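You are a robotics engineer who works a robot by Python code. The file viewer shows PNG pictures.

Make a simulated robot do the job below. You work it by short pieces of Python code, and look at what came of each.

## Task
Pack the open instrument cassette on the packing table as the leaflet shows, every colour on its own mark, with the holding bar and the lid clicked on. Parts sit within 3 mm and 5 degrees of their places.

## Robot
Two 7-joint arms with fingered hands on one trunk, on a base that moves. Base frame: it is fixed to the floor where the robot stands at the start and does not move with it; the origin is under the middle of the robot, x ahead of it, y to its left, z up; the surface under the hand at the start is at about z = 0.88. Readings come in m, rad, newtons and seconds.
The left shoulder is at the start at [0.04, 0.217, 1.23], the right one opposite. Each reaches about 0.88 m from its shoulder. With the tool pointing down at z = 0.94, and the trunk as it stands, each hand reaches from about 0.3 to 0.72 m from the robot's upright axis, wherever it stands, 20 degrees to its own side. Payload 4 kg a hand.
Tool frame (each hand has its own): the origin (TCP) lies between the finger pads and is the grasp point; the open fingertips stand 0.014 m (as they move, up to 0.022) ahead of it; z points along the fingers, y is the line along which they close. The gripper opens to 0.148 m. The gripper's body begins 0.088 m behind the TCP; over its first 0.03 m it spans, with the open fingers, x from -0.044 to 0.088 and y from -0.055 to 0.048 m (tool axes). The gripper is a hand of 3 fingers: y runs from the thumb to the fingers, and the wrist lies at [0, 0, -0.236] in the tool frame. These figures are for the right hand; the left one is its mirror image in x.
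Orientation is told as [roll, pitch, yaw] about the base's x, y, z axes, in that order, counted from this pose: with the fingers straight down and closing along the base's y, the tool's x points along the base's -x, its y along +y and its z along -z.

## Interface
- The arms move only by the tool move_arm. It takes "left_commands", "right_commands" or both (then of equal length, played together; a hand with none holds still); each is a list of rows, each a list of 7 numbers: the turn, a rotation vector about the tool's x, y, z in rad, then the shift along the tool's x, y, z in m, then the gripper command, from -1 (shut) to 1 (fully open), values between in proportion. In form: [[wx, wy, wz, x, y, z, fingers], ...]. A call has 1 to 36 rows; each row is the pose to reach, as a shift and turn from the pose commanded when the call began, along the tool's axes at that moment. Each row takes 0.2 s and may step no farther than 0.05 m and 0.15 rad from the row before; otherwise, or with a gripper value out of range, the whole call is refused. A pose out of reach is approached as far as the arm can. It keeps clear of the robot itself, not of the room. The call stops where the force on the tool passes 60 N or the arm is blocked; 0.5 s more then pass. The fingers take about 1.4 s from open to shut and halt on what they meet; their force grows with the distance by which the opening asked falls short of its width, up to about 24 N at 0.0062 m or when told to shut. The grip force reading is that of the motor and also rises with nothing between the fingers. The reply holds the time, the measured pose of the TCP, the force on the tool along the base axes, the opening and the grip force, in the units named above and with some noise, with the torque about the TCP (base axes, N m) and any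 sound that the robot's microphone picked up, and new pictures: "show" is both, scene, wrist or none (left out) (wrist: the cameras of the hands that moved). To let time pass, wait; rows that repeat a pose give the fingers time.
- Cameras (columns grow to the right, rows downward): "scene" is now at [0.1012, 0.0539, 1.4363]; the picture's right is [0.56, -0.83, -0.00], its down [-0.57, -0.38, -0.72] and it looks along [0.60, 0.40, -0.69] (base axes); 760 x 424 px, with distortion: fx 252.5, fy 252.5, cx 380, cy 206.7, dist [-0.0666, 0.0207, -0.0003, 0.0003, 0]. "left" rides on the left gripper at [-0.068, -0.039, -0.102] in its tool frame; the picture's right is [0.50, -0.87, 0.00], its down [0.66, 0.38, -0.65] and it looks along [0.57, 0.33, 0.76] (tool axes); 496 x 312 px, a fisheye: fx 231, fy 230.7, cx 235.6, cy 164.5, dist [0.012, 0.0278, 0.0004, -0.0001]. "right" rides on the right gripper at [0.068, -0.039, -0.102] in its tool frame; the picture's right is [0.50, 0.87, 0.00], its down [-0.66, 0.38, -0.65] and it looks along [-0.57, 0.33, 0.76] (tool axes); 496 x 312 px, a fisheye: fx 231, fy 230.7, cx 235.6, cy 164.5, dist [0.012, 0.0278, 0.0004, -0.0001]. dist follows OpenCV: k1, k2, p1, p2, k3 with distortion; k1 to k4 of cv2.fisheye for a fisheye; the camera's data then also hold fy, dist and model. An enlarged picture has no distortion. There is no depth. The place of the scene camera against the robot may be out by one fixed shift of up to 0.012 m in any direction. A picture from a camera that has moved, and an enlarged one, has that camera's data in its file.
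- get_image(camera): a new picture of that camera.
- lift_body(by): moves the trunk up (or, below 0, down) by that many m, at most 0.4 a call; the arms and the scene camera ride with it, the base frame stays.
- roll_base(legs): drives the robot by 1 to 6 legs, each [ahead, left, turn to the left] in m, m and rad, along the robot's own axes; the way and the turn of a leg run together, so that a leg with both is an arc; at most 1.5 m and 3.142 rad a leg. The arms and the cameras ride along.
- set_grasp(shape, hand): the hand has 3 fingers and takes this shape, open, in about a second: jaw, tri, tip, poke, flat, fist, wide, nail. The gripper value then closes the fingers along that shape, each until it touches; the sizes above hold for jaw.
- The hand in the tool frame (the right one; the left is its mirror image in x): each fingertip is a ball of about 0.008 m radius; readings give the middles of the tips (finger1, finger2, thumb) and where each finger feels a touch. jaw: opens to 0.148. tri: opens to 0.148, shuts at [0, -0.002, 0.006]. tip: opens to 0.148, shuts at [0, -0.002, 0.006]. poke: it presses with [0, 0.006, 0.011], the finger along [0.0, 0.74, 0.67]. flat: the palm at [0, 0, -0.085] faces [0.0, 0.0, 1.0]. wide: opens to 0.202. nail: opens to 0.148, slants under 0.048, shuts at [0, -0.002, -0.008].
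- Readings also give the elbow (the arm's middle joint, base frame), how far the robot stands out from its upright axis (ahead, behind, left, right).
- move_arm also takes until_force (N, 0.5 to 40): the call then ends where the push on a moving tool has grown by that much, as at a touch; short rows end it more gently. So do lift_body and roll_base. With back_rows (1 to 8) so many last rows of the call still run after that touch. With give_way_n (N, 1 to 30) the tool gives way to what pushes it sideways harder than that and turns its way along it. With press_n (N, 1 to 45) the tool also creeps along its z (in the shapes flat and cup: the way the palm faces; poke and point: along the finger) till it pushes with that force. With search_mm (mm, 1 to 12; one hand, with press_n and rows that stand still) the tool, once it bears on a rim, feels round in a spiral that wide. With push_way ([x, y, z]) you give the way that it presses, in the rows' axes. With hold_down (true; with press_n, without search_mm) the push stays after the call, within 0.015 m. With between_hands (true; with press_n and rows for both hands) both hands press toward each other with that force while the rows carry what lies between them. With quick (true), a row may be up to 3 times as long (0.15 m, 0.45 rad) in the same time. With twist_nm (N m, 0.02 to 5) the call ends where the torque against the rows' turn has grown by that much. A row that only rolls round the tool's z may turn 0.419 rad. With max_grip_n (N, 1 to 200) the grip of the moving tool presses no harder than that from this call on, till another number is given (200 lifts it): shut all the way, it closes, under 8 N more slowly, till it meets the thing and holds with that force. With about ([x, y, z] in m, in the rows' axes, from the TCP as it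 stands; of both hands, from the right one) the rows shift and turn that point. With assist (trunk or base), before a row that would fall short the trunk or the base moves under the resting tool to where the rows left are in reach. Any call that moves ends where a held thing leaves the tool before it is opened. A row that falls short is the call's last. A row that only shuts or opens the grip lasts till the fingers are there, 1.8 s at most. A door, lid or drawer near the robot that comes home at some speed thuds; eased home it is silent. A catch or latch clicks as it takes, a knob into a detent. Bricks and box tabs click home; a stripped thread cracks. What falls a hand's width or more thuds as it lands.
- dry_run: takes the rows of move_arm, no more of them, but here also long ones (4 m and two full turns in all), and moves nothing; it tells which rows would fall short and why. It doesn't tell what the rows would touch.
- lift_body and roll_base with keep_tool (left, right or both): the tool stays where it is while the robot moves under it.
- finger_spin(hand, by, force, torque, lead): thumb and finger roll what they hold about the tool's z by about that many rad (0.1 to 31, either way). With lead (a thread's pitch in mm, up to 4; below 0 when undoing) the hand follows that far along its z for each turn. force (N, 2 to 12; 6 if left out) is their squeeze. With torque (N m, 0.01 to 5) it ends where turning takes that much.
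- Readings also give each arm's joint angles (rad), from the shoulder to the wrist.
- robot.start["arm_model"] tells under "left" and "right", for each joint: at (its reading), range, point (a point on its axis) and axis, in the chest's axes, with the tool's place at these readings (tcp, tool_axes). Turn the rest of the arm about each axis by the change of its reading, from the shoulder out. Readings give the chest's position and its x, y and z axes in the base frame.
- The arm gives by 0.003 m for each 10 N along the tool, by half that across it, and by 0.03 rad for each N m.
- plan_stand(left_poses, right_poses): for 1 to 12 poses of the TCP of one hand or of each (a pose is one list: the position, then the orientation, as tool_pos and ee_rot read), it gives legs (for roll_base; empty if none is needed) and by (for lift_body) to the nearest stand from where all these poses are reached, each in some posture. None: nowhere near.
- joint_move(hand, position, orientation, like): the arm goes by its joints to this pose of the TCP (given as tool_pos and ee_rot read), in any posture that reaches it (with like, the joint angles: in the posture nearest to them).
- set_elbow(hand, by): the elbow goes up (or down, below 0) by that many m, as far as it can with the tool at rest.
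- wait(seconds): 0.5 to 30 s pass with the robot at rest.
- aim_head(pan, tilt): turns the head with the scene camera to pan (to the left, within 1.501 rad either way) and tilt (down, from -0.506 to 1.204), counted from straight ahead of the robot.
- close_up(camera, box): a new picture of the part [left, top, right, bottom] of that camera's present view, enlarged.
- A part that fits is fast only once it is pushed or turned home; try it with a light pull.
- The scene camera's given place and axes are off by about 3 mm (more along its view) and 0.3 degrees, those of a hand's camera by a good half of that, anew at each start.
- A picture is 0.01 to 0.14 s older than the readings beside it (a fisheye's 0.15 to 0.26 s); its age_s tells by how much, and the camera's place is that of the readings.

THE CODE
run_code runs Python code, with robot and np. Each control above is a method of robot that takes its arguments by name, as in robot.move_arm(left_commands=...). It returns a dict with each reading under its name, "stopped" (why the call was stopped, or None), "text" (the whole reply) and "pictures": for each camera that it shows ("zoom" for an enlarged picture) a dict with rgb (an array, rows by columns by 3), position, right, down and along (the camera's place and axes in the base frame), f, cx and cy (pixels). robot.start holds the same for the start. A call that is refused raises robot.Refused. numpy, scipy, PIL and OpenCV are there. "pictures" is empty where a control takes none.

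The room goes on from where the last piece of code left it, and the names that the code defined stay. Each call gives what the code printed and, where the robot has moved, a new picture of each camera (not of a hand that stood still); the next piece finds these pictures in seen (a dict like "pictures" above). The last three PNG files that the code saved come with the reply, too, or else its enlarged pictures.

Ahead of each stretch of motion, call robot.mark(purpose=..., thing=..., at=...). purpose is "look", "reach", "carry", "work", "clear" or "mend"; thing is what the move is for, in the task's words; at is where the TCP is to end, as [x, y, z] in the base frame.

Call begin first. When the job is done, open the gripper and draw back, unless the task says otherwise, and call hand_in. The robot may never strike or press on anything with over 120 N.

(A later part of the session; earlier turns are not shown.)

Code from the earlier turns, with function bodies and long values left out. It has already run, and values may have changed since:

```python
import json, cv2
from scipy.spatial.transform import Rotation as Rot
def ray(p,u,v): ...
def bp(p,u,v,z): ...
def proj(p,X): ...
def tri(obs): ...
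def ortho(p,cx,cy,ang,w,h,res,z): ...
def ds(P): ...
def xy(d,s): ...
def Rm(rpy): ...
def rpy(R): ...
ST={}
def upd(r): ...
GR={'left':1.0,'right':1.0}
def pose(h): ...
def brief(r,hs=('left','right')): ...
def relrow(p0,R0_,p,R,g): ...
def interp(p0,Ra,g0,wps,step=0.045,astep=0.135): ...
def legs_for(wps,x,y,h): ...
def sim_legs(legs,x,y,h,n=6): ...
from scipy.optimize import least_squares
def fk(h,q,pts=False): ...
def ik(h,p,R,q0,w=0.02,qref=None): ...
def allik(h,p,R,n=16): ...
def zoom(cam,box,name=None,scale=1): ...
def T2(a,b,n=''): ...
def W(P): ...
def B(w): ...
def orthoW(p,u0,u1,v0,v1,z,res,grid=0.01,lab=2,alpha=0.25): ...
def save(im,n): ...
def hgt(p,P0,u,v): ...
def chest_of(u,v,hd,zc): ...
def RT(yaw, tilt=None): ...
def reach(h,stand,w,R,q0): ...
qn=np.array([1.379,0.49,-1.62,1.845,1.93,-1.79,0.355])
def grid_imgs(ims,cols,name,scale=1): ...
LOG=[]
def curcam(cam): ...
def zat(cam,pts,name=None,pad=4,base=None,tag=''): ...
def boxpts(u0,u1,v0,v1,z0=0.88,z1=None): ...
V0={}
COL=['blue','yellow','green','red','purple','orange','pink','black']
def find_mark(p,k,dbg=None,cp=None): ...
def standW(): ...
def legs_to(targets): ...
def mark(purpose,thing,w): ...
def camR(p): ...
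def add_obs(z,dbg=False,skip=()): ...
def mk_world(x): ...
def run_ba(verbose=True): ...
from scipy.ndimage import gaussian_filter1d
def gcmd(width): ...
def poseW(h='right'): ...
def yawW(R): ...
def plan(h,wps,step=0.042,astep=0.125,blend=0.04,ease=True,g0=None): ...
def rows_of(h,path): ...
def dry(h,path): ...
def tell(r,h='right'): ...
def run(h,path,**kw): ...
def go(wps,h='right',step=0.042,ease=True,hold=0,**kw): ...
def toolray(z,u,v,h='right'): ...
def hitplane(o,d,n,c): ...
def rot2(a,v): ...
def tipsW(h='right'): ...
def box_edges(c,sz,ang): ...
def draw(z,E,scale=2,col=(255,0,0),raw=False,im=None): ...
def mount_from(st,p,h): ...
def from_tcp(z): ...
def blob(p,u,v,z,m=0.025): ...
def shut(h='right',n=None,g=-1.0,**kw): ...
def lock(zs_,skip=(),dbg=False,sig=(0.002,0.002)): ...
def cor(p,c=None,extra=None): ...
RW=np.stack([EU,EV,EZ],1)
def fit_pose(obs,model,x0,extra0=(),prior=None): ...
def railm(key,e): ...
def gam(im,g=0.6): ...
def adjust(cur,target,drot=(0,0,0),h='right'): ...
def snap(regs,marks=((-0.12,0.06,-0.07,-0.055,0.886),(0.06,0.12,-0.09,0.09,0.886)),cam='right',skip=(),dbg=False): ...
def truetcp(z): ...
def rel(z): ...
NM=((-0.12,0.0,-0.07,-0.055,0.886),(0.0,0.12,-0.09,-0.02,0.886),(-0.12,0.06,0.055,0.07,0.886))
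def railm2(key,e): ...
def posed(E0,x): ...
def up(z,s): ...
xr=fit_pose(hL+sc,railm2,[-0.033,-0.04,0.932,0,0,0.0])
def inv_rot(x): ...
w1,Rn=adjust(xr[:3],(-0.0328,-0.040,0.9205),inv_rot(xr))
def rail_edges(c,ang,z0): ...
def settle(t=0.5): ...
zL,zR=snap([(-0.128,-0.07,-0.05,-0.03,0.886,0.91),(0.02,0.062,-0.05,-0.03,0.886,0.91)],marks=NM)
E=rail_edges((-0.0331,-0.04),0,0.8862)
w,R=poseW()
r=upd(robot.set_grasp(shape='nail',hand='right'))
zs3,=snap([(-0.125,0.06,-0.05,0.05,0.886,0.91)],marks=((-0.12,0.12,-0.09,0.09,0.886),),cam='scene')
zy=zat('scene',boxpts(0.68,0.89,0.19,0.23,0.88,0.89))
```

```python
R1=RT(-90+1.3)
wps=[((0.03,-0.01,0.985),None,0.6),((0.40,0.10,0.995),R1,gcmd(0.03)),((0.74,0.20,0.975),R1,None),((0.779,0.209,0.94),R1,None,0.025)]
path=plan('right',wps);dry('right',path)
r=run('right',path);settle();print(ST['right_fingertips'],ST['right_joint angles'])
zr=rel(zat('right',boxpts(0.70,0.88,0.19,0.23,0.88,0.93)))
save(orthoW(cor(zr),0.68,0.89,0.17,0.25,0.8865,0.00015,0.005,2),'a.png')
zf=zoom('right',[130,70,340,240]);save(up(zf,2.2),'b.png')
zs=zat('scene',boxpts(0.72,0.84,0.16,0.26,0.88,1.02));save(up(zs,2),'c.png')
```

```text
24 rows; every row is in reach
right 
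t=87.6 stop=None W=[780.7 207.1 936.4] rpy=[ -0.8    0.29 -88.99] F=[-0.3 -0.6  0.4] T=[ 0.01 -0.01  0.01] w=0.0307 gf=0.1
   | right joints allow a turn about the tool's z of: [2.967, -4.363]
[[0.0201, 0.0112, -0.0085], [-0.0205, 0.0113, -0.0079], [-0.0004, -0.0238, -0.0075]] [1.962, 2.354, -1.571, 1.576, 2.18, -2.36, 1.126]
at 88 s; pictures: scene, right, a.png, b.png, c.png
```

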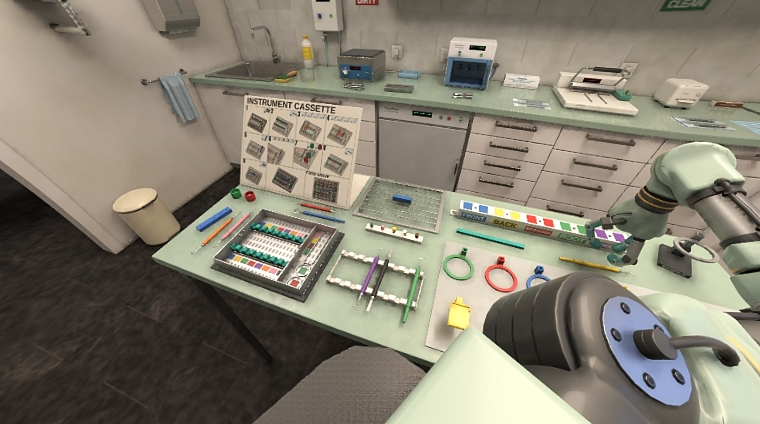

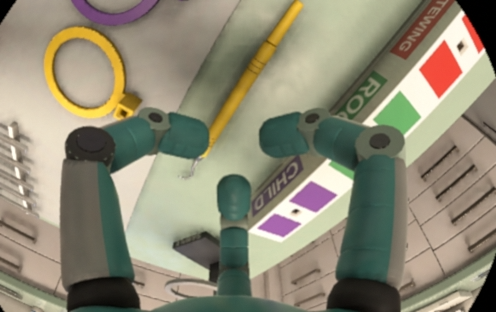

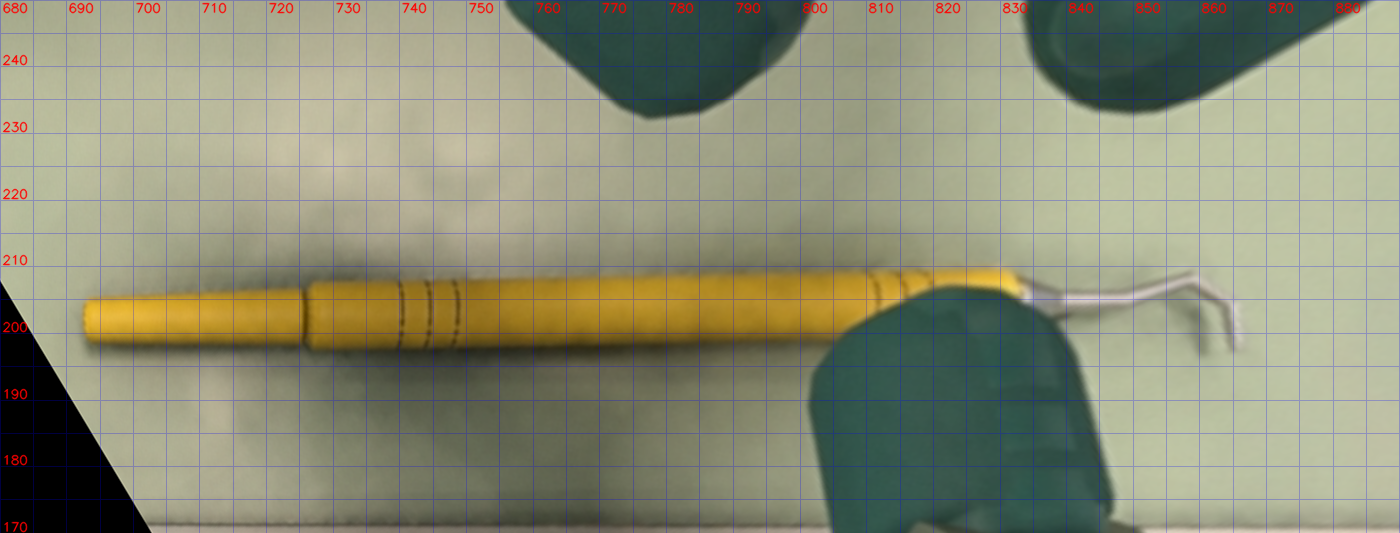

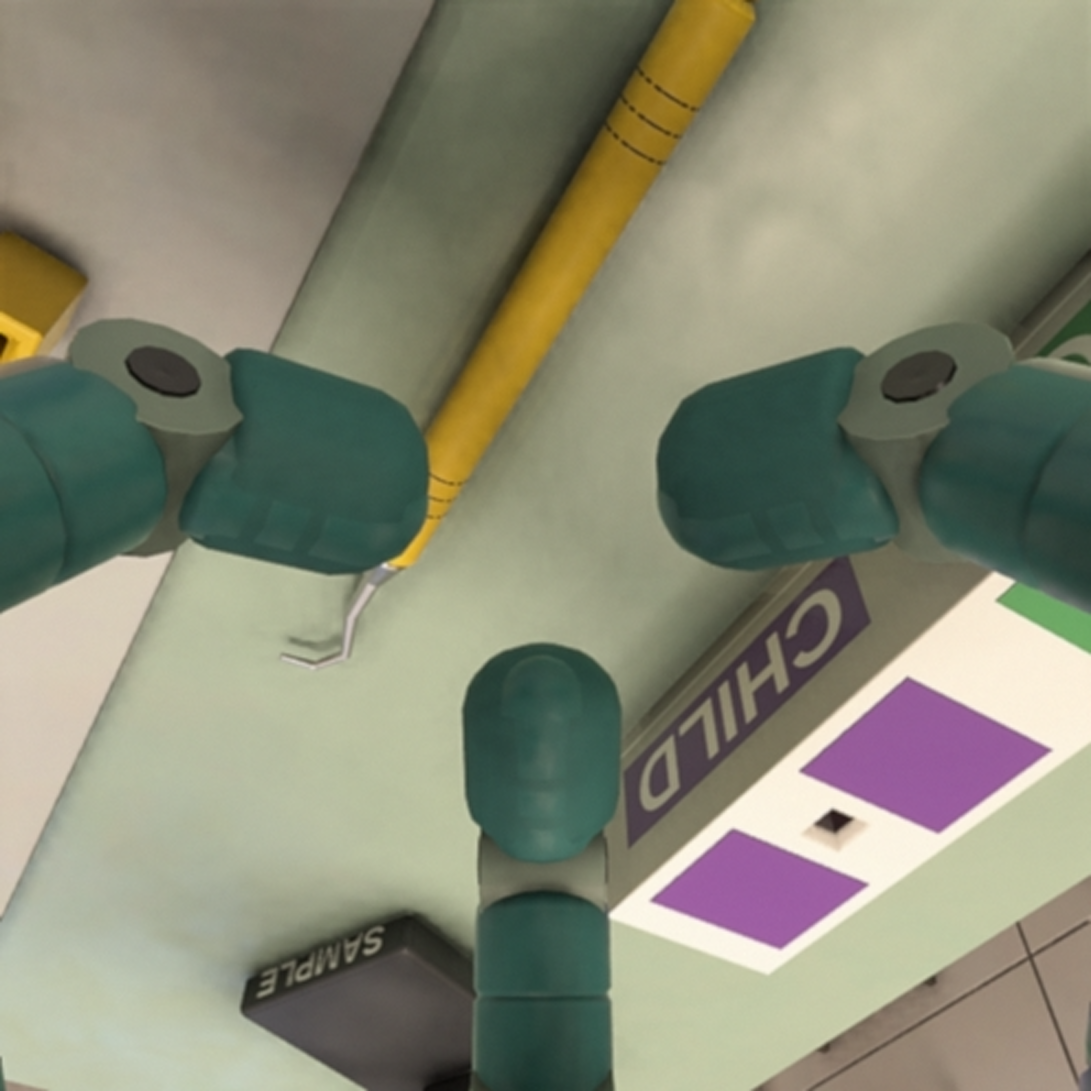

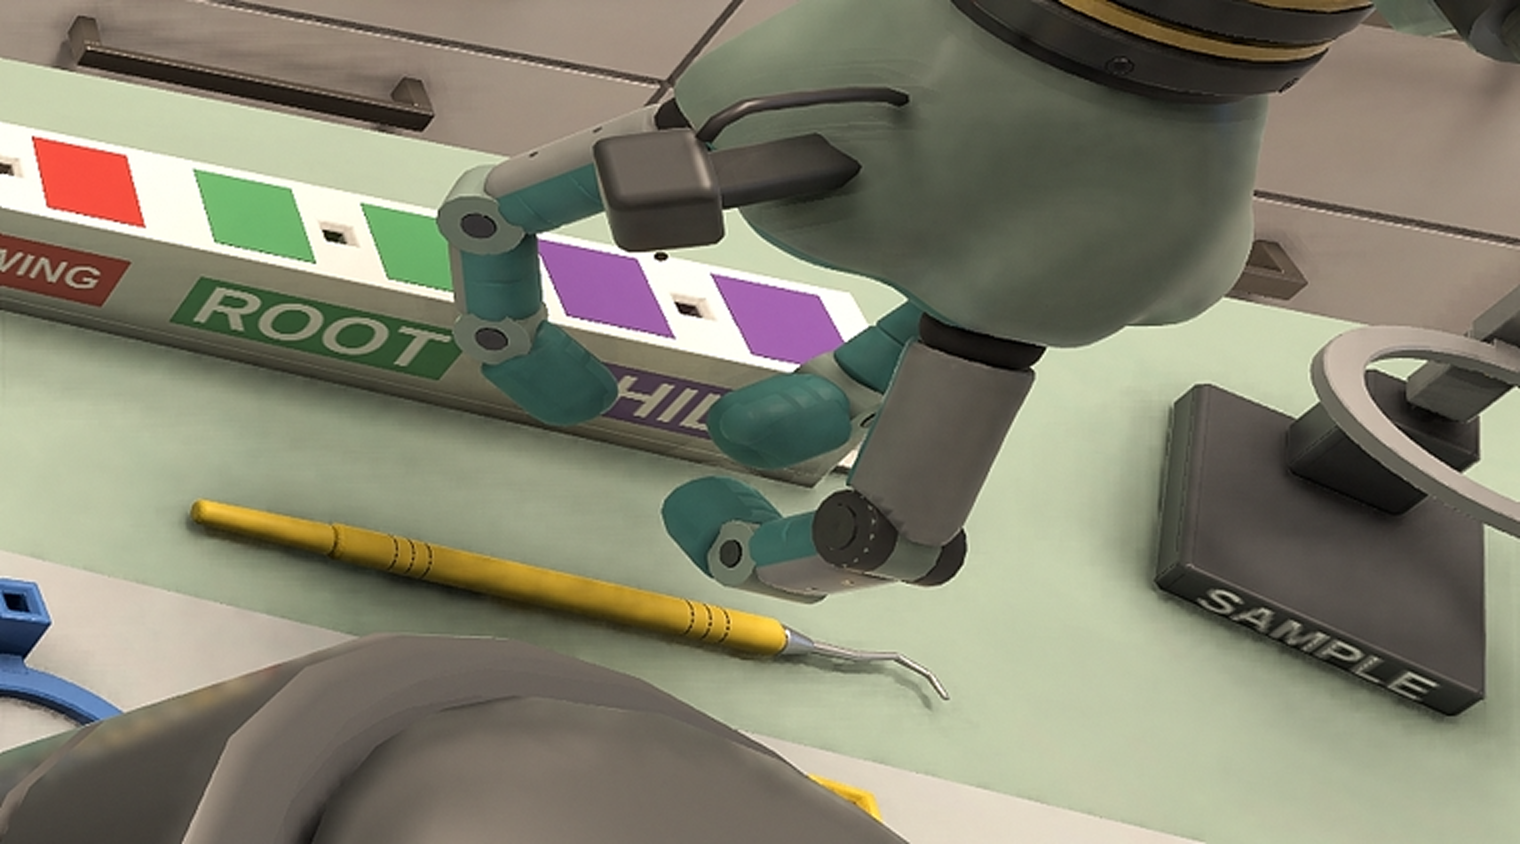

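```python
R1=RT(-90+1.15)
r=go([((0.7789,0.2075,0.905),R1,None,0.012)],ease=False)
r=go([((0.7789,0.2075,0.877),R1,None,0.004)],until_force=2.5,ease=False);print(ST['right_fingertips'])
r=upd(robot.move_arm(right_commands=[[0,0,0,0,0,0,-1]]*3,max_grip_n=6,press_n=2));GR['right']=-1;tell(r);print(ST['right_fingertips'])
settle();tell(r)
zf=zoom('right',[160,80,310,220]);save(up(zf,2.2),'b.png')
zs=zat('scene',boxpts(0.72,0.84,0.16,0.26,0.88,0.95));save(up(zs,2),'c.png')
print(ST['right_fingertips'],ST.get('right_touch'),ST['right_finger_force'])
```

```text
t=89.2 stop=None W=[778.  209.7 905.6] rpy=[  0.17   0.06 -88.99] F=[ 0.4 -0.8  0.5] T=[ 0.01 -0.01  0.  ] w=0.0307 gf=0.0
   | right joints allow a turn about the tool's z of: [2.967, -4.363]
t=91.6 stop=stopped in row 8 (right hand): the force on the tool changed by as much as was asked; the commanded pose now lies on the row's line, as far along as the tool got W=[777.6 207.6 879.3] rpy=[  0.06   0.   -88.36] F=[-0.8  0.8  0.8] T=[-0.01 -0.02  0.  ] w=0.0297 gf=0.1
   | right_touch: [-, -, [-0.0003, -0.037, -0.0043]]
   | right joints allow a turn about the tool's z of: [3.142, -4.189]
   | stopped in row 8 (right hand): the force on the tool changed by as much as was asked; the commanded pose now lies on the row's line, as far along as the tool got
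[[0.0201, 0.0112, -0.0085], [-0.0205, 0.0113, -0.0079], [-0.0004, -0.0238, -0.0075]]
t=93.7 stop=None W=[778.7 207.8 880.4] rpy=[  0.17   0.   -88.36] F=[-0.2 -0.3  3.3] T=[-0.03  0.04  0.03] w=0.0072 gf=5.7
   | right_mean force: [0.5, -0.12, 1.37]
   | right_touch: [[0.0032, 0.0034, -0.0036], [-0.003, 0.0026, -0.0038], [-0.0002, -0.012, -0.0063]]
   | right joints allow a turn about the tool's z of: [3.142, -4.189]
[[0.0069, 0.0049, -0.0081], [-0.0063, 0.003, -0.0083], [-0.0005, -0.0153, -0.0081]]
t=93.7 stop=None W=[778.7 207.8 880.5] rpy=[  0.17   0.   -88.36] F=[-0.2 -0.3  3.3] T=[-0.03  0.04  0.03] w=0.0072 gf=5.7
   | right_mean force: [0.5, -0.12, 1.37]
   | right_touch: [[0.0032, 0.0034, -0.0036], [-0.003, 0.0026, -0.0038], [-0.0002, -0.012, -0.0063]]
   | right joints allow a turn about the tool's z of: [3.142, -4.189]
[[0.0069, 0.0049, -0.0081], [-0.0063, 0.003, -0.0083], [-0.0005, -0.0153, -0.0081]] [[0.0029, 0.0032, -0.0043], [-0.0033, 0.0022, -0.0046], [0.0005, -0.0112, -0.006]] 5.6
at 94 s; pictures: scene, right, b.png, c.png
```

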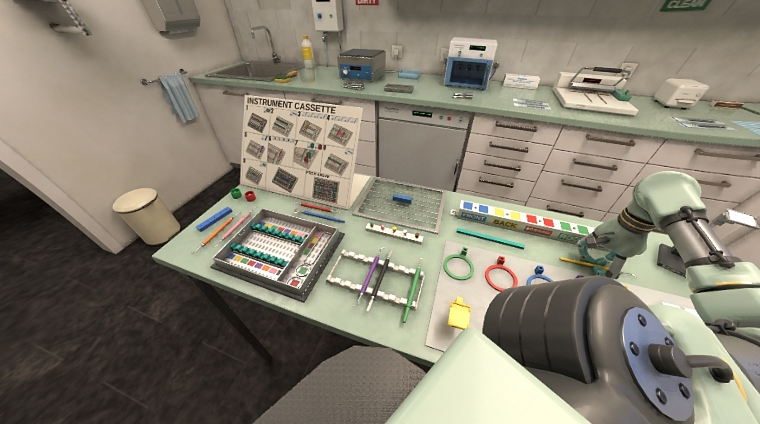

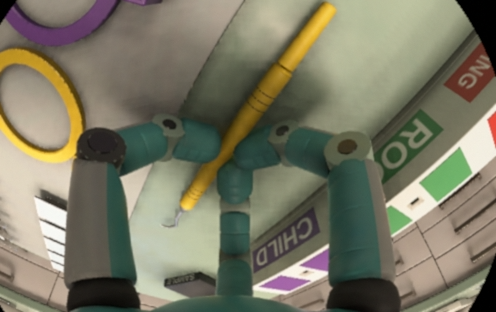

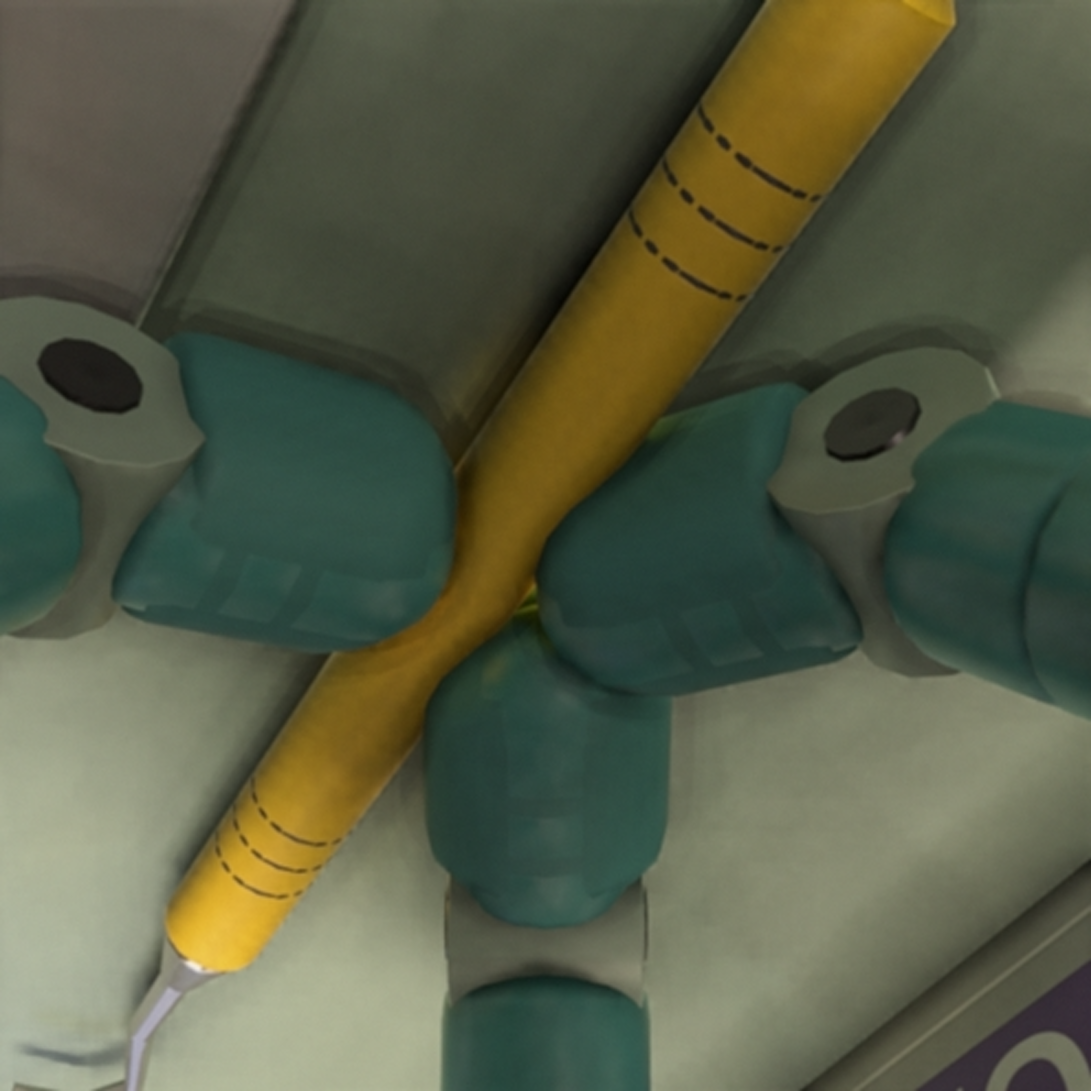

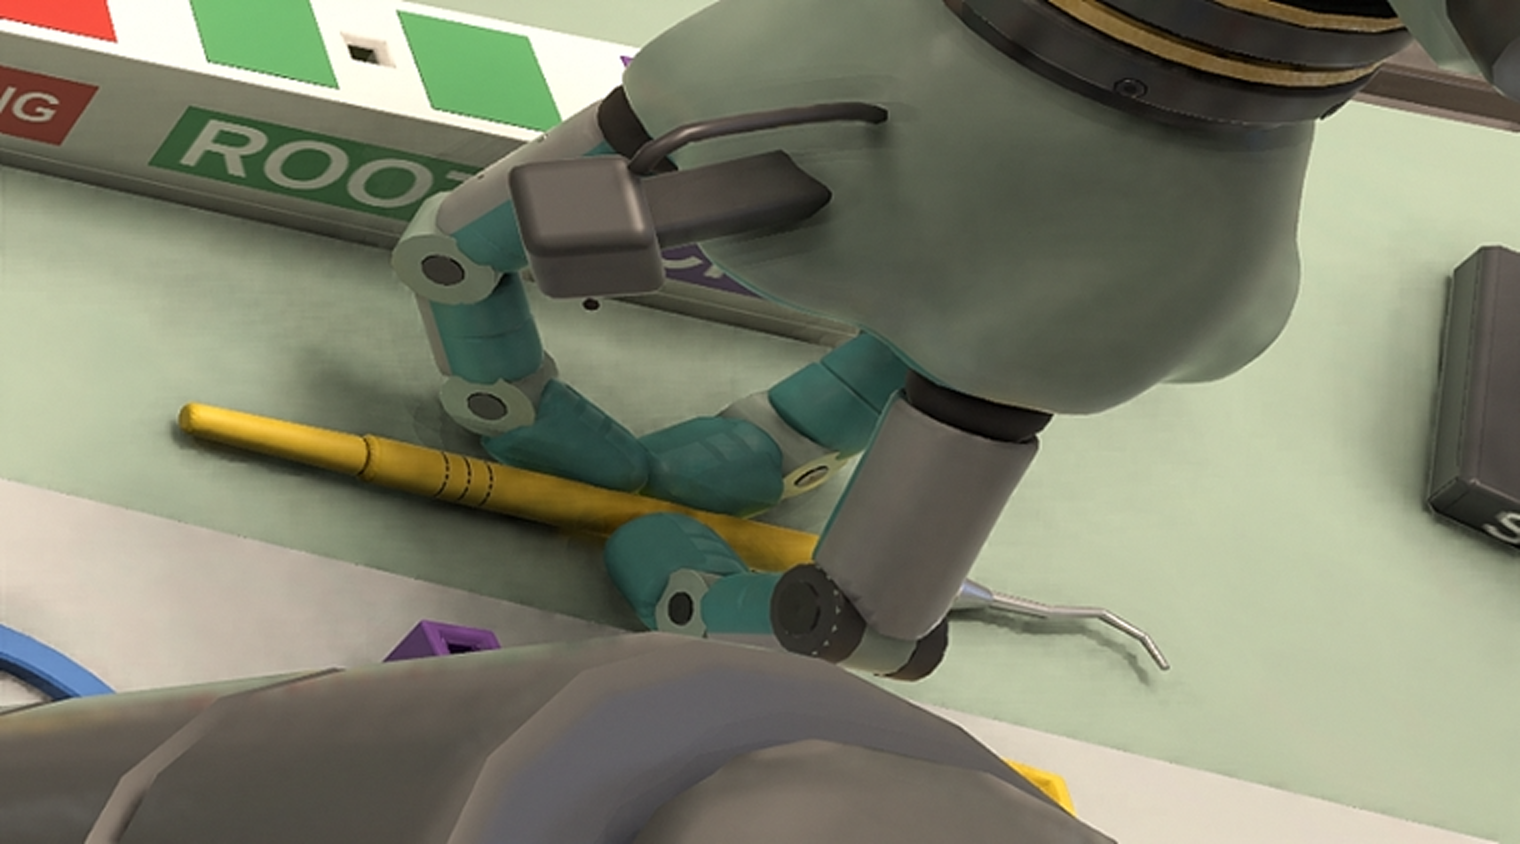

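```python
mark('carry','yellow instrument',(-0.083,0.0,0.905))
w,R=poseW()
r=go([(w+[0,0,0.016],R,None,0.008),(w+[0,0,0.08],R,None,0.025)]);settle();print(ST['right_fingertips'],ST['right_touch'])
zf=zoom('right',[150,0,350,240]);save(up(zf,2.2),'b.png')
zs=zat('scene',boxpts(0.69,0.87,0.18,0.23,0.94,1.0));save(up(zs,2),'c.png')
```

```text
t=96.1 stop=None W=[778.8 207.3 960.1] rpy=[  0.06  -0.06 -88.47] F=[0.4 0.1 0.8] T=[-0.    0.03  0.02] w=0.0062 gf=5.9
   | right_touch: [[0.0017, 0.0039, -0.0038], [-0.003, 0.0022, -0.0036], [-0.0001, -0.0108, -0.0046]]
   | right joints allow a turn about the tool's z of: [2.967, -4.363]
[[0.0069, 0.0049, -0.0081], [-0.0063, 0.003, -0.0083], [-0.0005, -0.0153, -0.0081]] [[0.002, 0.0034, -0.0044], [-0.0031, 0.0014, -0.0039], [0.0002, -0.0112, -0.0055]]
at 97 s; pictures: scene, right, b.png, c.png
```

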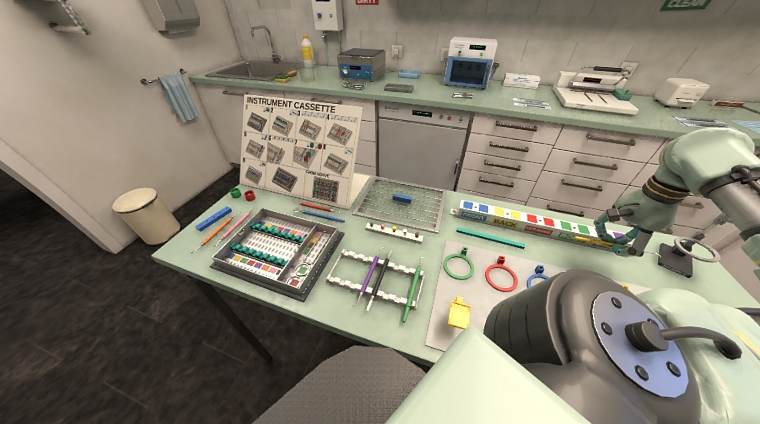

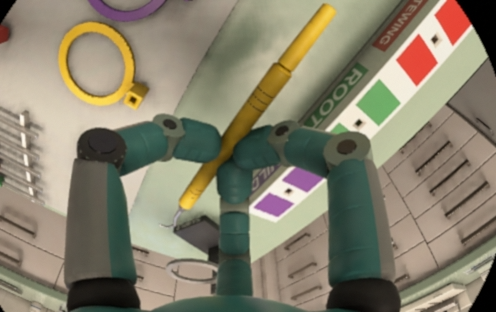

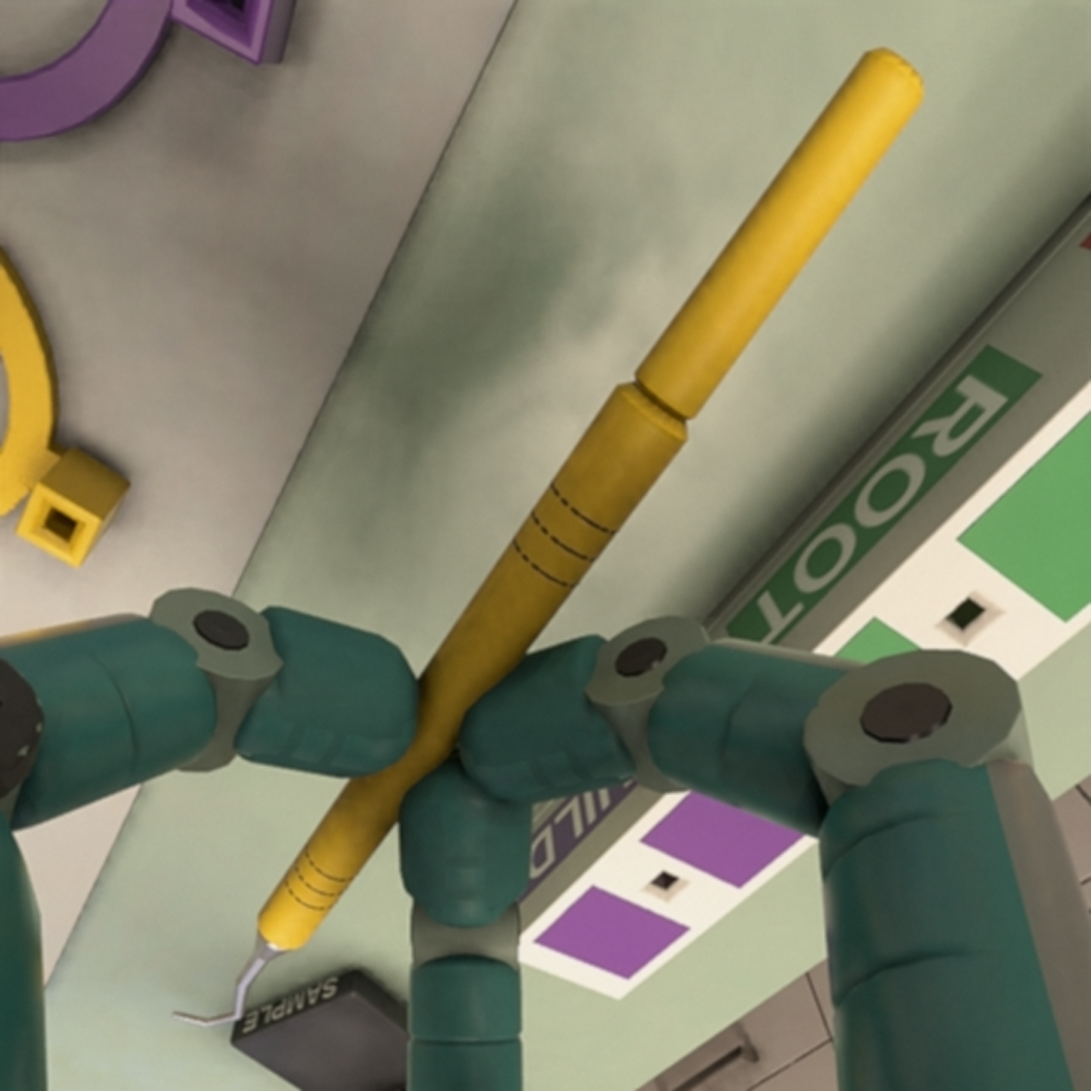

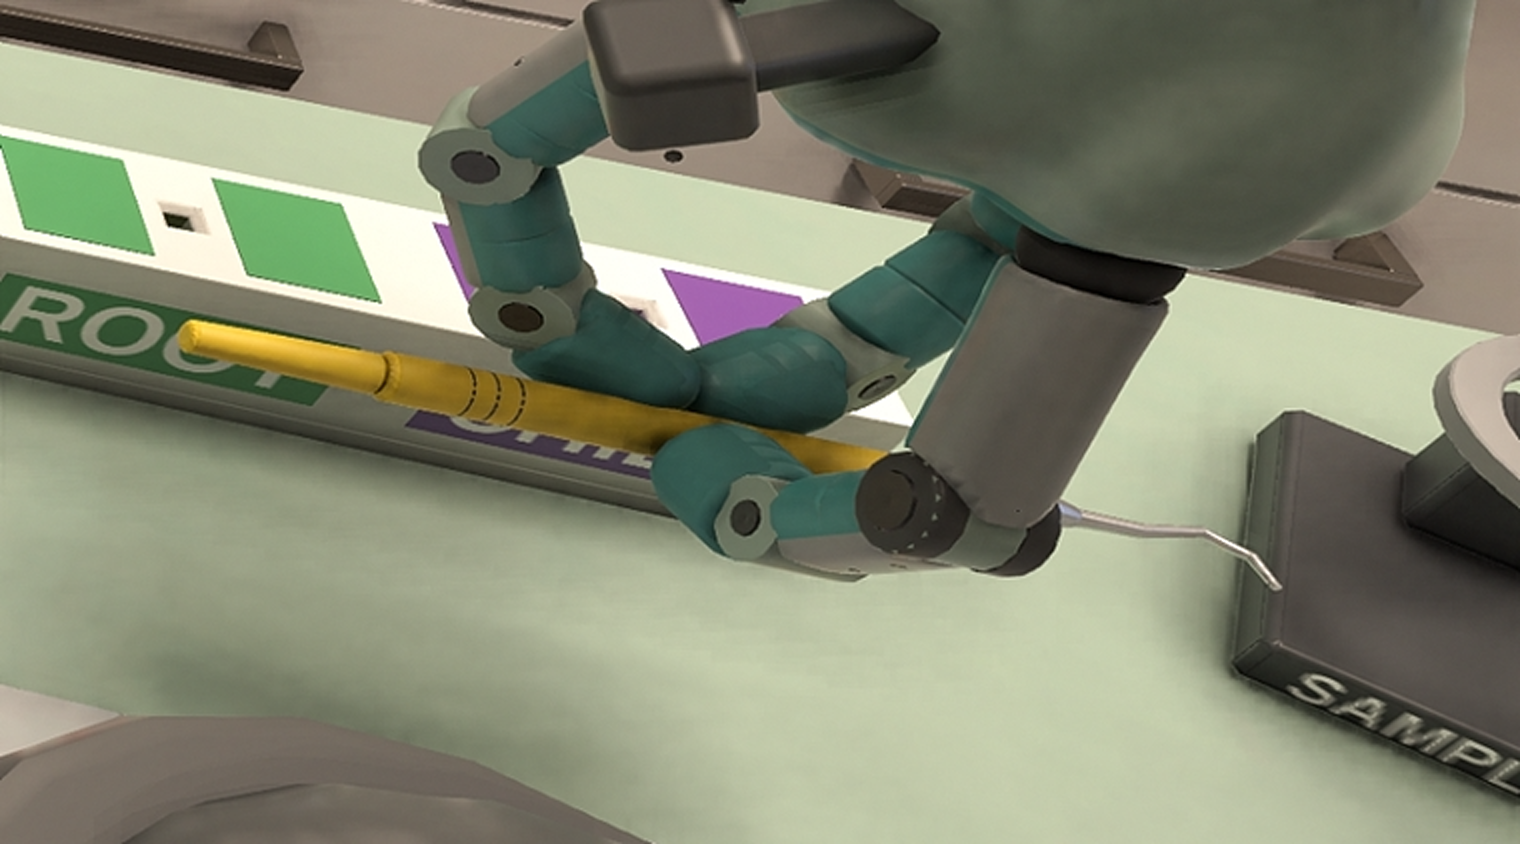

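```python
u0,v0,h0=standW();SB=(-0.10,-0.41,np.radians(10))
loc=rot2(-np.degrees(SB[2]),np.array([-0.083,0.0])-SB[:2]);pre=np.array([u0,v0])+rot2(np.degrees(h0),loc);dy=np.degrees(h0-SB[2]);print(pre,dy)
wps=[((0.74,0.20,1.02),RT(-82),None),((0.42,0.10,1.04),RT(-20),None),((pre[0],pre[1],1.0),RT(dy),None)]
path=plan('right',wps);dry('right',path)
legs=legs_to([SB]);x,y,h=ST['robot x, y, heading'];print(legs,[np.round(W([q[0],q[1],0])[:2],3) for q in sim_legs(legs,x,y,h)])
for n,w,yaw in [('blue',(-0.11,0,0.92),0),('red',(0.005,0.18,0.885),-90),('green',(0.36,0,0.9),0),('cupg',(-0.28,0.145,0.9),0),('cupplace',(0.0915,-0.075,0.9),0),('cupplace',(0.0915,-0.075,0.96),0),('bur',(0.335,0.148,0.9),0),('block',(-0.265,0.035,0.89),-10)]:
    q,e1,e2,m=reach('right',SB+(1.2,),w,RT(yaw),qn);print('  ',n,yaw,q,'%.4f %.3f m %.2f'%(e1,e2,m))
```

```text
[ 0.1172 -0.1453] 51.82324969089618
23 rows; every row is in reach
right 
[[0.32288878099846147, 0.44213639583418435, -0.9044863361892723]] [array([ 0.344, -0.445]), array([ 0.255, -0.465]), array([ 0.164, -0.472]), array([ 0.073, -0.465]), array([-0.015, -0.444]), array([-0.1 , -0.41])]
   blue 0 [ 1.5439  0.4117 -1.696   2.0145  2.0373 -1.7592  0.7557] 0.0000 0.000 m 0.50
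   red -90 [ 1.3728  0.5763 -1.4951  1.4212  1.9927 -1.8371  1.5972] 0.0000 0.000 m 0.87
   green 0 [ 0.2065  1.6392 -0.4942  1.9289  1.9778 -1.5255 -0.6103] 0.0000 0.000 m 0.58
   cupg 0 [ 1.3805 -0.1808 -1.3934  0.7661  1.9159 -1.9297  0.1577] 0.0000 0.000 m 0.22
   cupplace 0 [ 1.3786  1.045  -1.6408  2.5133  1.9089 -1.831   0.6589] 0.0010 0.006 m 0.00
   cupplace 0 [ 1.6805  1.0433 -1.7331  2.5133  2.139  -1.7975  0.6288] 0.0043 0.026 m 0.00
   bur 0 [ 1.2158  1.187  -1.2665  1.3894  2.0303 -1.8473 -0.6263] 0.0000 0.000 m 0.83
   block -10 [ 1.4007 -0.0099 -1.5831  1.4188  2.0003 -1.8643  0.8035] 0.0000 0.000 m 0.39
at 97 s; pictures: scene
```

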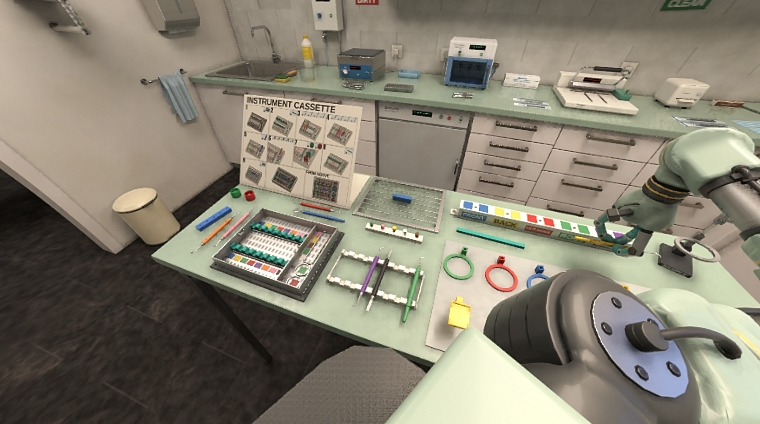

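```python
SB=(-0.145,-0.44,np.radians(10))
loc=rot2(-np.degrees(SB[2]),np.array([-0.083,0.0])-SB[:2]);pre=np.array([u0,v0])+rot2(np.degrees(h0),loc);print(pre)
wps=[((0.74,0.20,1.02),RT(-82),None),((0.42,0.10,1.04),RT(-20),None),((pre[0],pre[1],1.0),RT(dy),None)]
path=plan('right',wps);dry('right',path)
r=run('right',path)
r=upd(robot.roll_base(legs=legs_to([SB])));tell(r);print(standW())
r=upd(robot.aim_head(pan=-0.35,tilt=0.95));tell(r);print(ST['right_joint angles'],ST['chest position'])
```

```text
[ 0.1214 -0.0914]
23 rows; every row is in reach
right 
t=102.2 stop=None W=[120.3 -90.6 997.8] rpy=[ 0.06  0.17 51.74] F=[ 0.3  0.8 -0.3] T=[-0.01  0.05 -0.02] w=0.0061 gf=6.1
   | right_touch: [[0.0014, 0.0028, -0.0043], [-0.0031, 0.0021, -0.0027], [0.0003, -0.0116, -0.0051]]
   | right joints allow a turn about the tool's z of: [2.967, -4.189]
t=106.3 stop=None W=[-66.    2.2 998.5] rpy=[ 0.    0.06 -1.32] F=[-0.2 -0.   0.5] T=[-0.01 -0.02  0.01] w=0.0061 gf=5.9
   | right_touch: [[0.0023, 0.0026, -0.0041], [-0.0036, 0.0017, -0.0029], [0.0, -0.0115, -0.005]]
   | cut short: leg 1
(np.float64(-0.135247291433493), np.float64(-0.43744141351067406), np.float64(0.15101926138870514))
t=107.6 stop=None W=[-66.3   2.6 998.3] rpy=[ 0.    0.06 -1.32] F=[ 0.5  0.5 -0.7] T=[ 0.01 -0.01  0.  ] w=0.0061 gf=5.3
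   | right_touch: [[0.0018, 0.0029, -0.0041], [-0.0032, 0.0017, -0.0034], [0.0002, -0.0114, -0.0051]]
[1.489, 0.611, -1.3, 2.051, 2.428, -2.258, 0.857] [1.2542, 0.2581, 1.1894]
at 108 s; pictures: scene, right, left
```

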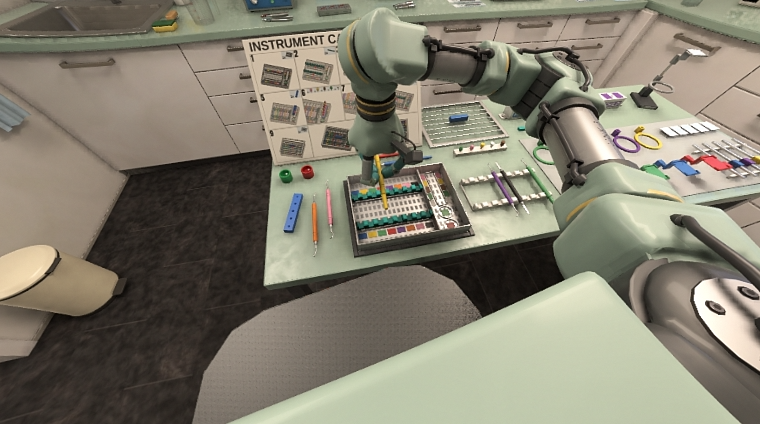

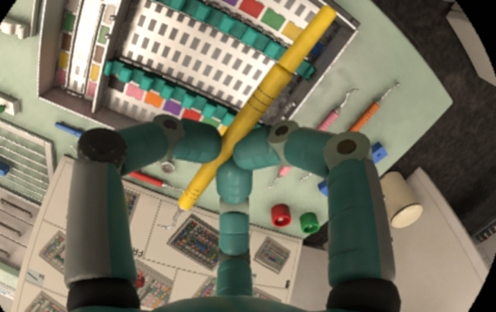

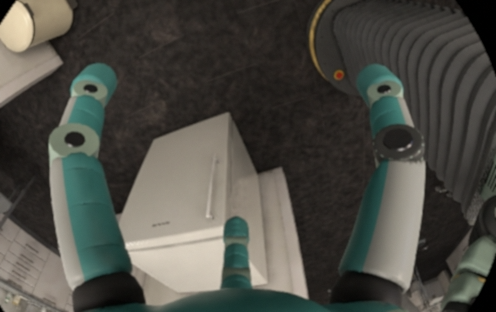

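```python
from scipy.ndimage import map_coordinates
RI=0.00475
def sample(z,P):
    uv=proj(cor(z),B(P));im=z['rgb'].astype(np.float32)
    out=np.stack([map_coordinates(im[...,k],[uv[:,1],uv[:,0]],order=1,cval=np.nan) for k in range(3)],1);return out
def hsv(c): return cv2.cvtColor((np.nan_to_num(c)/255).astype(np.float32)[None],cv2.COLOR_RGB2HSV)[0]
HUE=dict(yellow=45,blue=215,green=125,red=3,purple=285,orange=26,pink=352,teal=168)
def colscore(c,col):
    h=hsv(c)
    if col=='black': s=np.minimum((0.33-h[:,2])/0.15+0.5,(0.5-h[:,1])/0.3+0.5)
    else:
        dh=np.abs((h[:,0]-HUE[col]+180)%360-180);smin={'pink':0.22,'purple':0.25,'green':0.33,'blue':0.3}.get(col,0.5);wd={'orange':11,'yellow':13,'red':14,'pink':16,'green':20}.get(col,25)
        s=np.minimum((wd-dh)/10+0.5,(h[:,1]-smin)/0.25+0.5)
    s=np.clip(s,0,1);s[np.isnan(c[:,0])]=0;return s
def dirv(yaw,pit): return np.array([np.cos(pit)*np.cos(yaw),np.cos(pit)*np.sin(yaw),np.sin(pit)])
def fit_inst(pics,col,c0,d0,win=0.004,zprior=None,show=None,verbose=True):
    x=np.r_[c0,np.arctan2(d0[1],d0[0]),np.arcsin(d0[2]/np.linalg.norm(d0))];xi=x.copy()
    for it in range(3):
        c,d=x[:3],dirv(x[3],x[4]);cl=[];rings=[]
        for z in pics:
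            o=W(cor(z)['position']);ts=np.arange(-RI-win-0.001,RI+win+0.001,0.00005)
            for s in np.arange(-0.049,0.0491,0.002):
                p=c+s*d;n=np.cross(d,o-p);n/=np.linalg.norm(n);sc=colscore(sample(z,p+ts[:,None]*n),col)
                m=sc>0.5;lab=np.cumsum(np.r_[m[0],m[1:]&~m[:-1]])*m
                if lab.max()==0: continue
                l=np.argmax(np.bincount(lab)[1:])+1;ii=np.nonzero(lab==l)[0]
                if ii[0]==0 or ii[-1]==len(ts)-1: continue
                wd=ts[ii[-1]]-ts[ii[0]]
                if abs(wd-2*RI)<(0.0013 if it==0 else 0.0008): cl.append((z,o,p+n*(ts[ii[-1]]+ts[ii[0]])/2,wd))
            if it>0:
                for sg in(-1,1):
                    ss=sg*0.035+np.arange(-0.016,0.016,0.00005);p=c+sg*0.035*d;e=(o-p)-((o-p)@d)*d;e/=np.linalg.norm(e);n=np.cross(d,e)
                    V=[];S=[]
                    for a in np.radians(np.arange(-50,51,5)):
                        cc=sample(z,c+ss[:,None]*d+RI*(np.cos(a)*e+np.sin(a)*n));V.append(np.nan_to_num(cc).max(1));S.append(colscore(cc,col))
                    V=np.mean(V,0);S=np.mean(S,0);dk=gaussian_filter1d(V,20)-gaussian_filter1d(V,4);dk/=gaussian_filter1d(V,20)+5
                    sc=np.minimum(np.minimum(dk[:-160],dk[80:-80]),dk[160:]);k=np.argmax(sc)
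                    if sc[k]>0.012 and S[k:k+160].mean()>0.6: rings.append((z,o,c+ss[k+80]*d+RI*0.88*e,sg,e,sc[k]))
        def f(x):
            c,d=x[:3],dirv(x[3],x[4]);res=[]
            for z,o,p,wd in cl:
                n=np.cross(d,p-o);n/=np.linalg.norm(n);res.append((c-o)@n/(0.0004 if z['cam']=='right' else 0.0008))
            for z,o,p,sg,e,_ in rings:
                q=c+sg*RINGS*d+RI*0.88*e;r_=(p-o)/np.linalg.norm(p-o);t=d-(d@r_)*r_;t/=np.linalg.norm(t);res.append((q-o)@t/(0.0002 if z['cam']=='right' else 0.0004))
            res+=list((x[:3]-xi[:3])/0.01)+list((x[3:]-xi[3:])/0.1)
            if zprior is not None: res+=[(x[2]-zprior)/0.0003,x[4]/0.003]
            return np.array(res)
        s=least_squares(f,x,x_scale=0.001,loss='soft_l1');x=s.x
    c,d=x[:3],dirv(x[3],x[4]);sd=np.sqrt(np.diag(np.linalg.pinv(s.jac.T@s.jac)))
    if verbose: print(col,'c',np.round(c*1000,2),'yaw %.2f pitch %.2f'%tuple(np.degrees(x[3:])),'sd',np.round(sd[:3]*1000,2),np.round(np.degrees(sd[3:]),2),'n',[sum(q[0] is z for q in cl) for z in pics],'width',[round(float(np.median([q[3] for q in cl if q[0] is z] or [0]))*1000,2) for z in pics],'rings',[(q[0]['cam'][0],q[3],round(float(e_),1)) for q,e_ in zip(rings,s.fun[len(cl):])],'rms %.2f'%np.sqrt(np.mean(s.fun[:max(1,len(cl))]**2)))
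    if show:
        ims=[]
        for z in pics:
            o=W(cor(z)['position']);n=np.cross(d,o-c);n/=np.linalg.norm(n);E=[(c-0.052*d+k*RI*n,c+0.052*d+k*RI*n) for k in(-1,1)]+[(c+k*d-RI*n,c+k*d+RI*n) for k in(-0.052,0.052,0)]
            im=draw(z,E,780/max(z['rgb'].shape[:2]) if z['cam']=='right' else 1.3,col=(0,255,255));ims.append(im)
        Hh=max(i.shape[0] for i in ims);save(np.hstack([np.pad(i,((0,Hh-i.shape[0]),(0,0),(0,0))) for i in ims]),show)
    return c,d
RINGS=0.035
CM=((-0.125,-0.03,-0.072,-0.052,0.886),(-0.03,0.06,-0.072,-0.052,0.886),(-0.125,0.06,0.052,0.072,0.886),(0.06,0.12,-0.09,0.09,0.886))
def look_inst(col,c0,d0,show='a.png',zprior=None,win=0.004,skip=()):
    lo=np.minimum(c0-0.06*d0,c0+0.06*d0)-0.008;hi=np.maximum(c0-0.06*d0,c0+0.06*d0)+0.008;reg=(lo[0],hi[0],lo[1],hi[1],lo[2],hi[2])
    a,=snap([reg],marks=CM,skip=skip);lo-=0.025;hi+=0.025;b,=snap([(lo[0],hi[0],lo[1],hi[1],c0[2])],marks=((-0.12,0.12,-0.09,0.09,0.886),),cam='scene',skip=skip)
    c,d=fit_inst([a,b],col,c0,d0,show=show,zprior=zprior,win=win);return c,d,a,b
def zat(cam,pts,name=None,pad=4,base=None,tag=''):
    base=base or curcam(cam)
    uv=proj(base,B(np.atleast_2d(pts)));H,Wd=base['rgb'].shape[:2]
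    box=[np.clip(uv[:,0].min()-pad,0,Wd-30),np.clip(uv[:,1].min()-pad,0,H-30),np.clip(uv[:,0].max()+pad,30,Wd),np.clip(uv[:,1].max()+pad,30,H)]
    if box[2]-box[0]<12: box[0]-=6;box[2]+=6
    if box[3]-box[1]<12: box[1]-=6;box[3]+=6
    z=dict(zoom(cam,box,name));z['cam']=cam;z['tag']=tag;z['t']=ST['time_s'];z['st']=dict(ST);LOG.append(z);return z
w,R=poseW()
c,d,a,b=look_inst('yellow',w+RW.T@R@np.array([0,-0.005,-0.004]),RW.T@R@np.array([-1.,0,0]),win=0.006)
t,Rt=truetcp(a);print('in tool',Rt.T@RW@(c-t)*1000,Rt.T@RW@d)
```

```text
right marks 7 ex [-0.29  1.56  2.78  0.32  2.71  0.01] rms mm 0.04
tcp by marks [-63.91   6.56 997.16] reading [-66.27   2.63 998.3 ]
scene marks 8 ex [-0.56 -0.06 -1.19 -0.85 -1.68  0.26] rms mm 0.03
yellow c [ -57.85    5.77 1003.69] yaw 87.05 pitch 0.01 sd [0.11 0.25 0.34] [0.16 0.45] n [36, 28] width [9.52, 9.5] rings [('r', -1, -0.2), ('r', 1, 1.6), ('s', -1, -0.8), ('s', 1, -0.6)] rms 0.30
in tool [ 0.6891 -6.0665 -6.536 ] [-0.9995 -0.0319 -0.0025]
at 108 s; pictures: a.png
```

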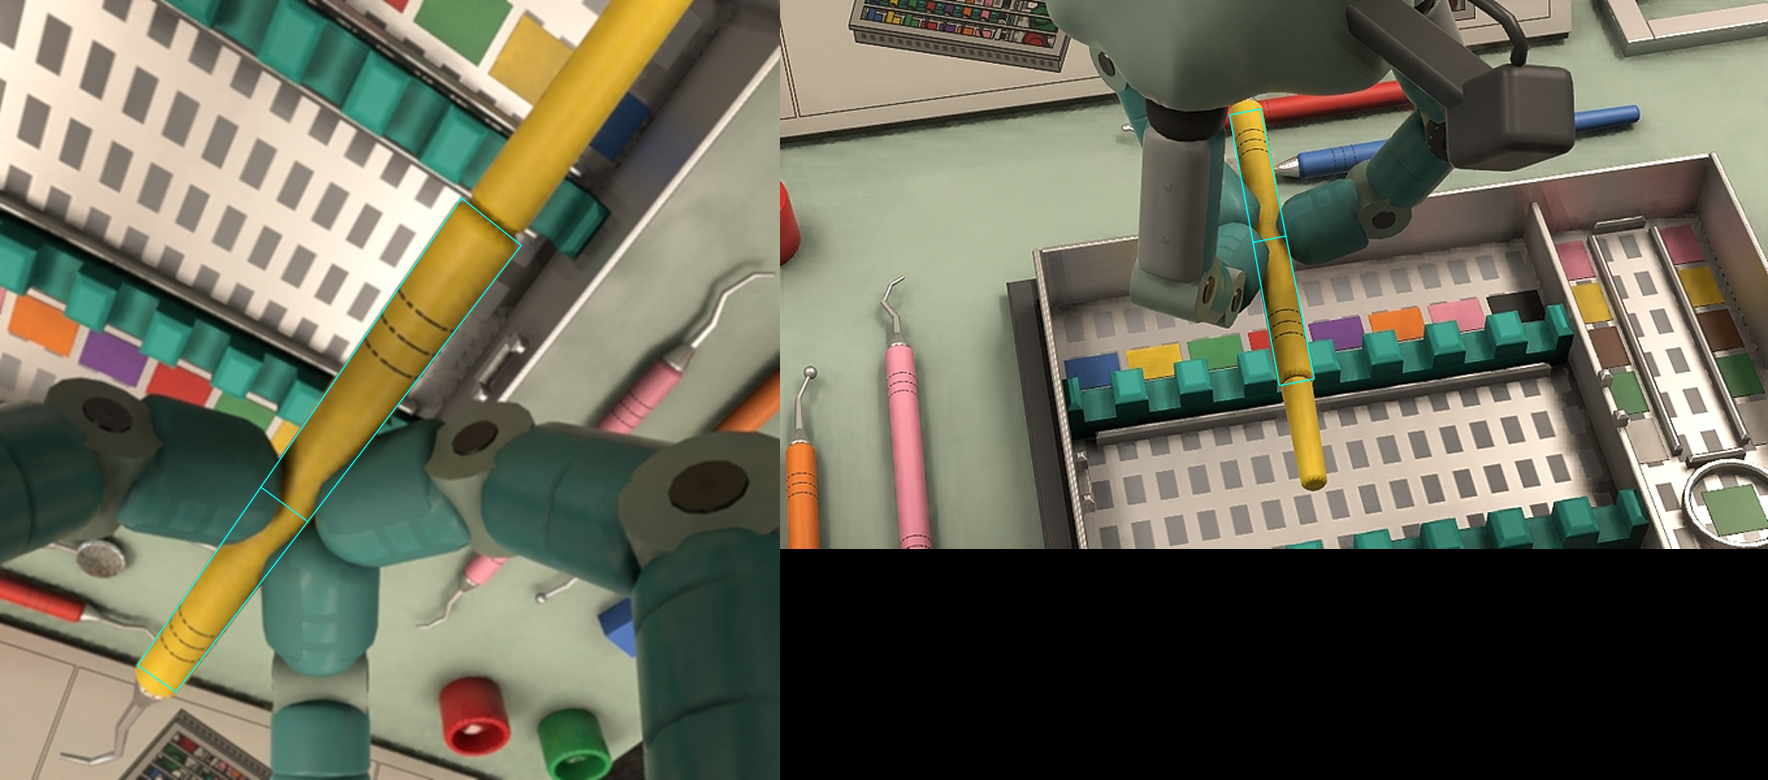

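```python
SLOT={c_:-0.110+0.022*i for i,c_ in enumerate(COL)}
def align(c,d,target,dt=(0,1.,0)):
    dt=np.array(dt,float);ax=np.cross(d,dt);rv=ax/max(np.linalg.norm(ax),1e-9)*np.arcsin(min(1,np.linalg.norm(ax)))
    return adjust(c,target,Rot.from_rotvec(rv).as_euler('xyz',degrees=True))
tg=np.array([SLOT['yellow'],0,0.914])
w1,Rn=align(c,d,tg)
r=go([(w1+[0,0,0.03],Rn,None,0.025),(w1,Rn,None,0.012)]);settle()
c,d,a,b=look_inst('yellow',tg,np.array([0,1.,0]))
```

```text
t=109.6 stop=None W=[-96.   -3.7 908. ] rpy=[0.23 0.11 1.61] F=[-0.1 -0.2 -1.2] T=[ 0.01 -0.01  0.  ] w=0.0061 gf=6.2
   | right_touch: [[0.0019, 0.0027, -0.0039], [-0.0031, 0.0023, -0.0033], [-0.0001, -0.0109, -0.0054]]
   | right joints allow a turn about the tool's z of: [2.443, -4.189]
right marks 5 ex [ 0.08  0.69  1.93 -0.26  0.06  0.16] rms mm 0.04
tcp by marks [-93.06  -0.17 907.56] reading [-96.02  -3.92 908.  ]
scene marks 7 ex [-1.05  0.11 -0.93 -0.57 -0.92  0.17] rms mm 0.03
yellow c [-86.99  -0.71 913.95] yaw 90.06 pitch -0.19 sd [0.13 0.28 0.37] [0.17 0.4 ] n [30, 24] width [9.8, 9.6] rings [('r', -1, -0.5), ('r', 1, 0.5), ('s', -1, 0.2)] rms 0.36
at 110 s; pictures: scene, right, a.png
```

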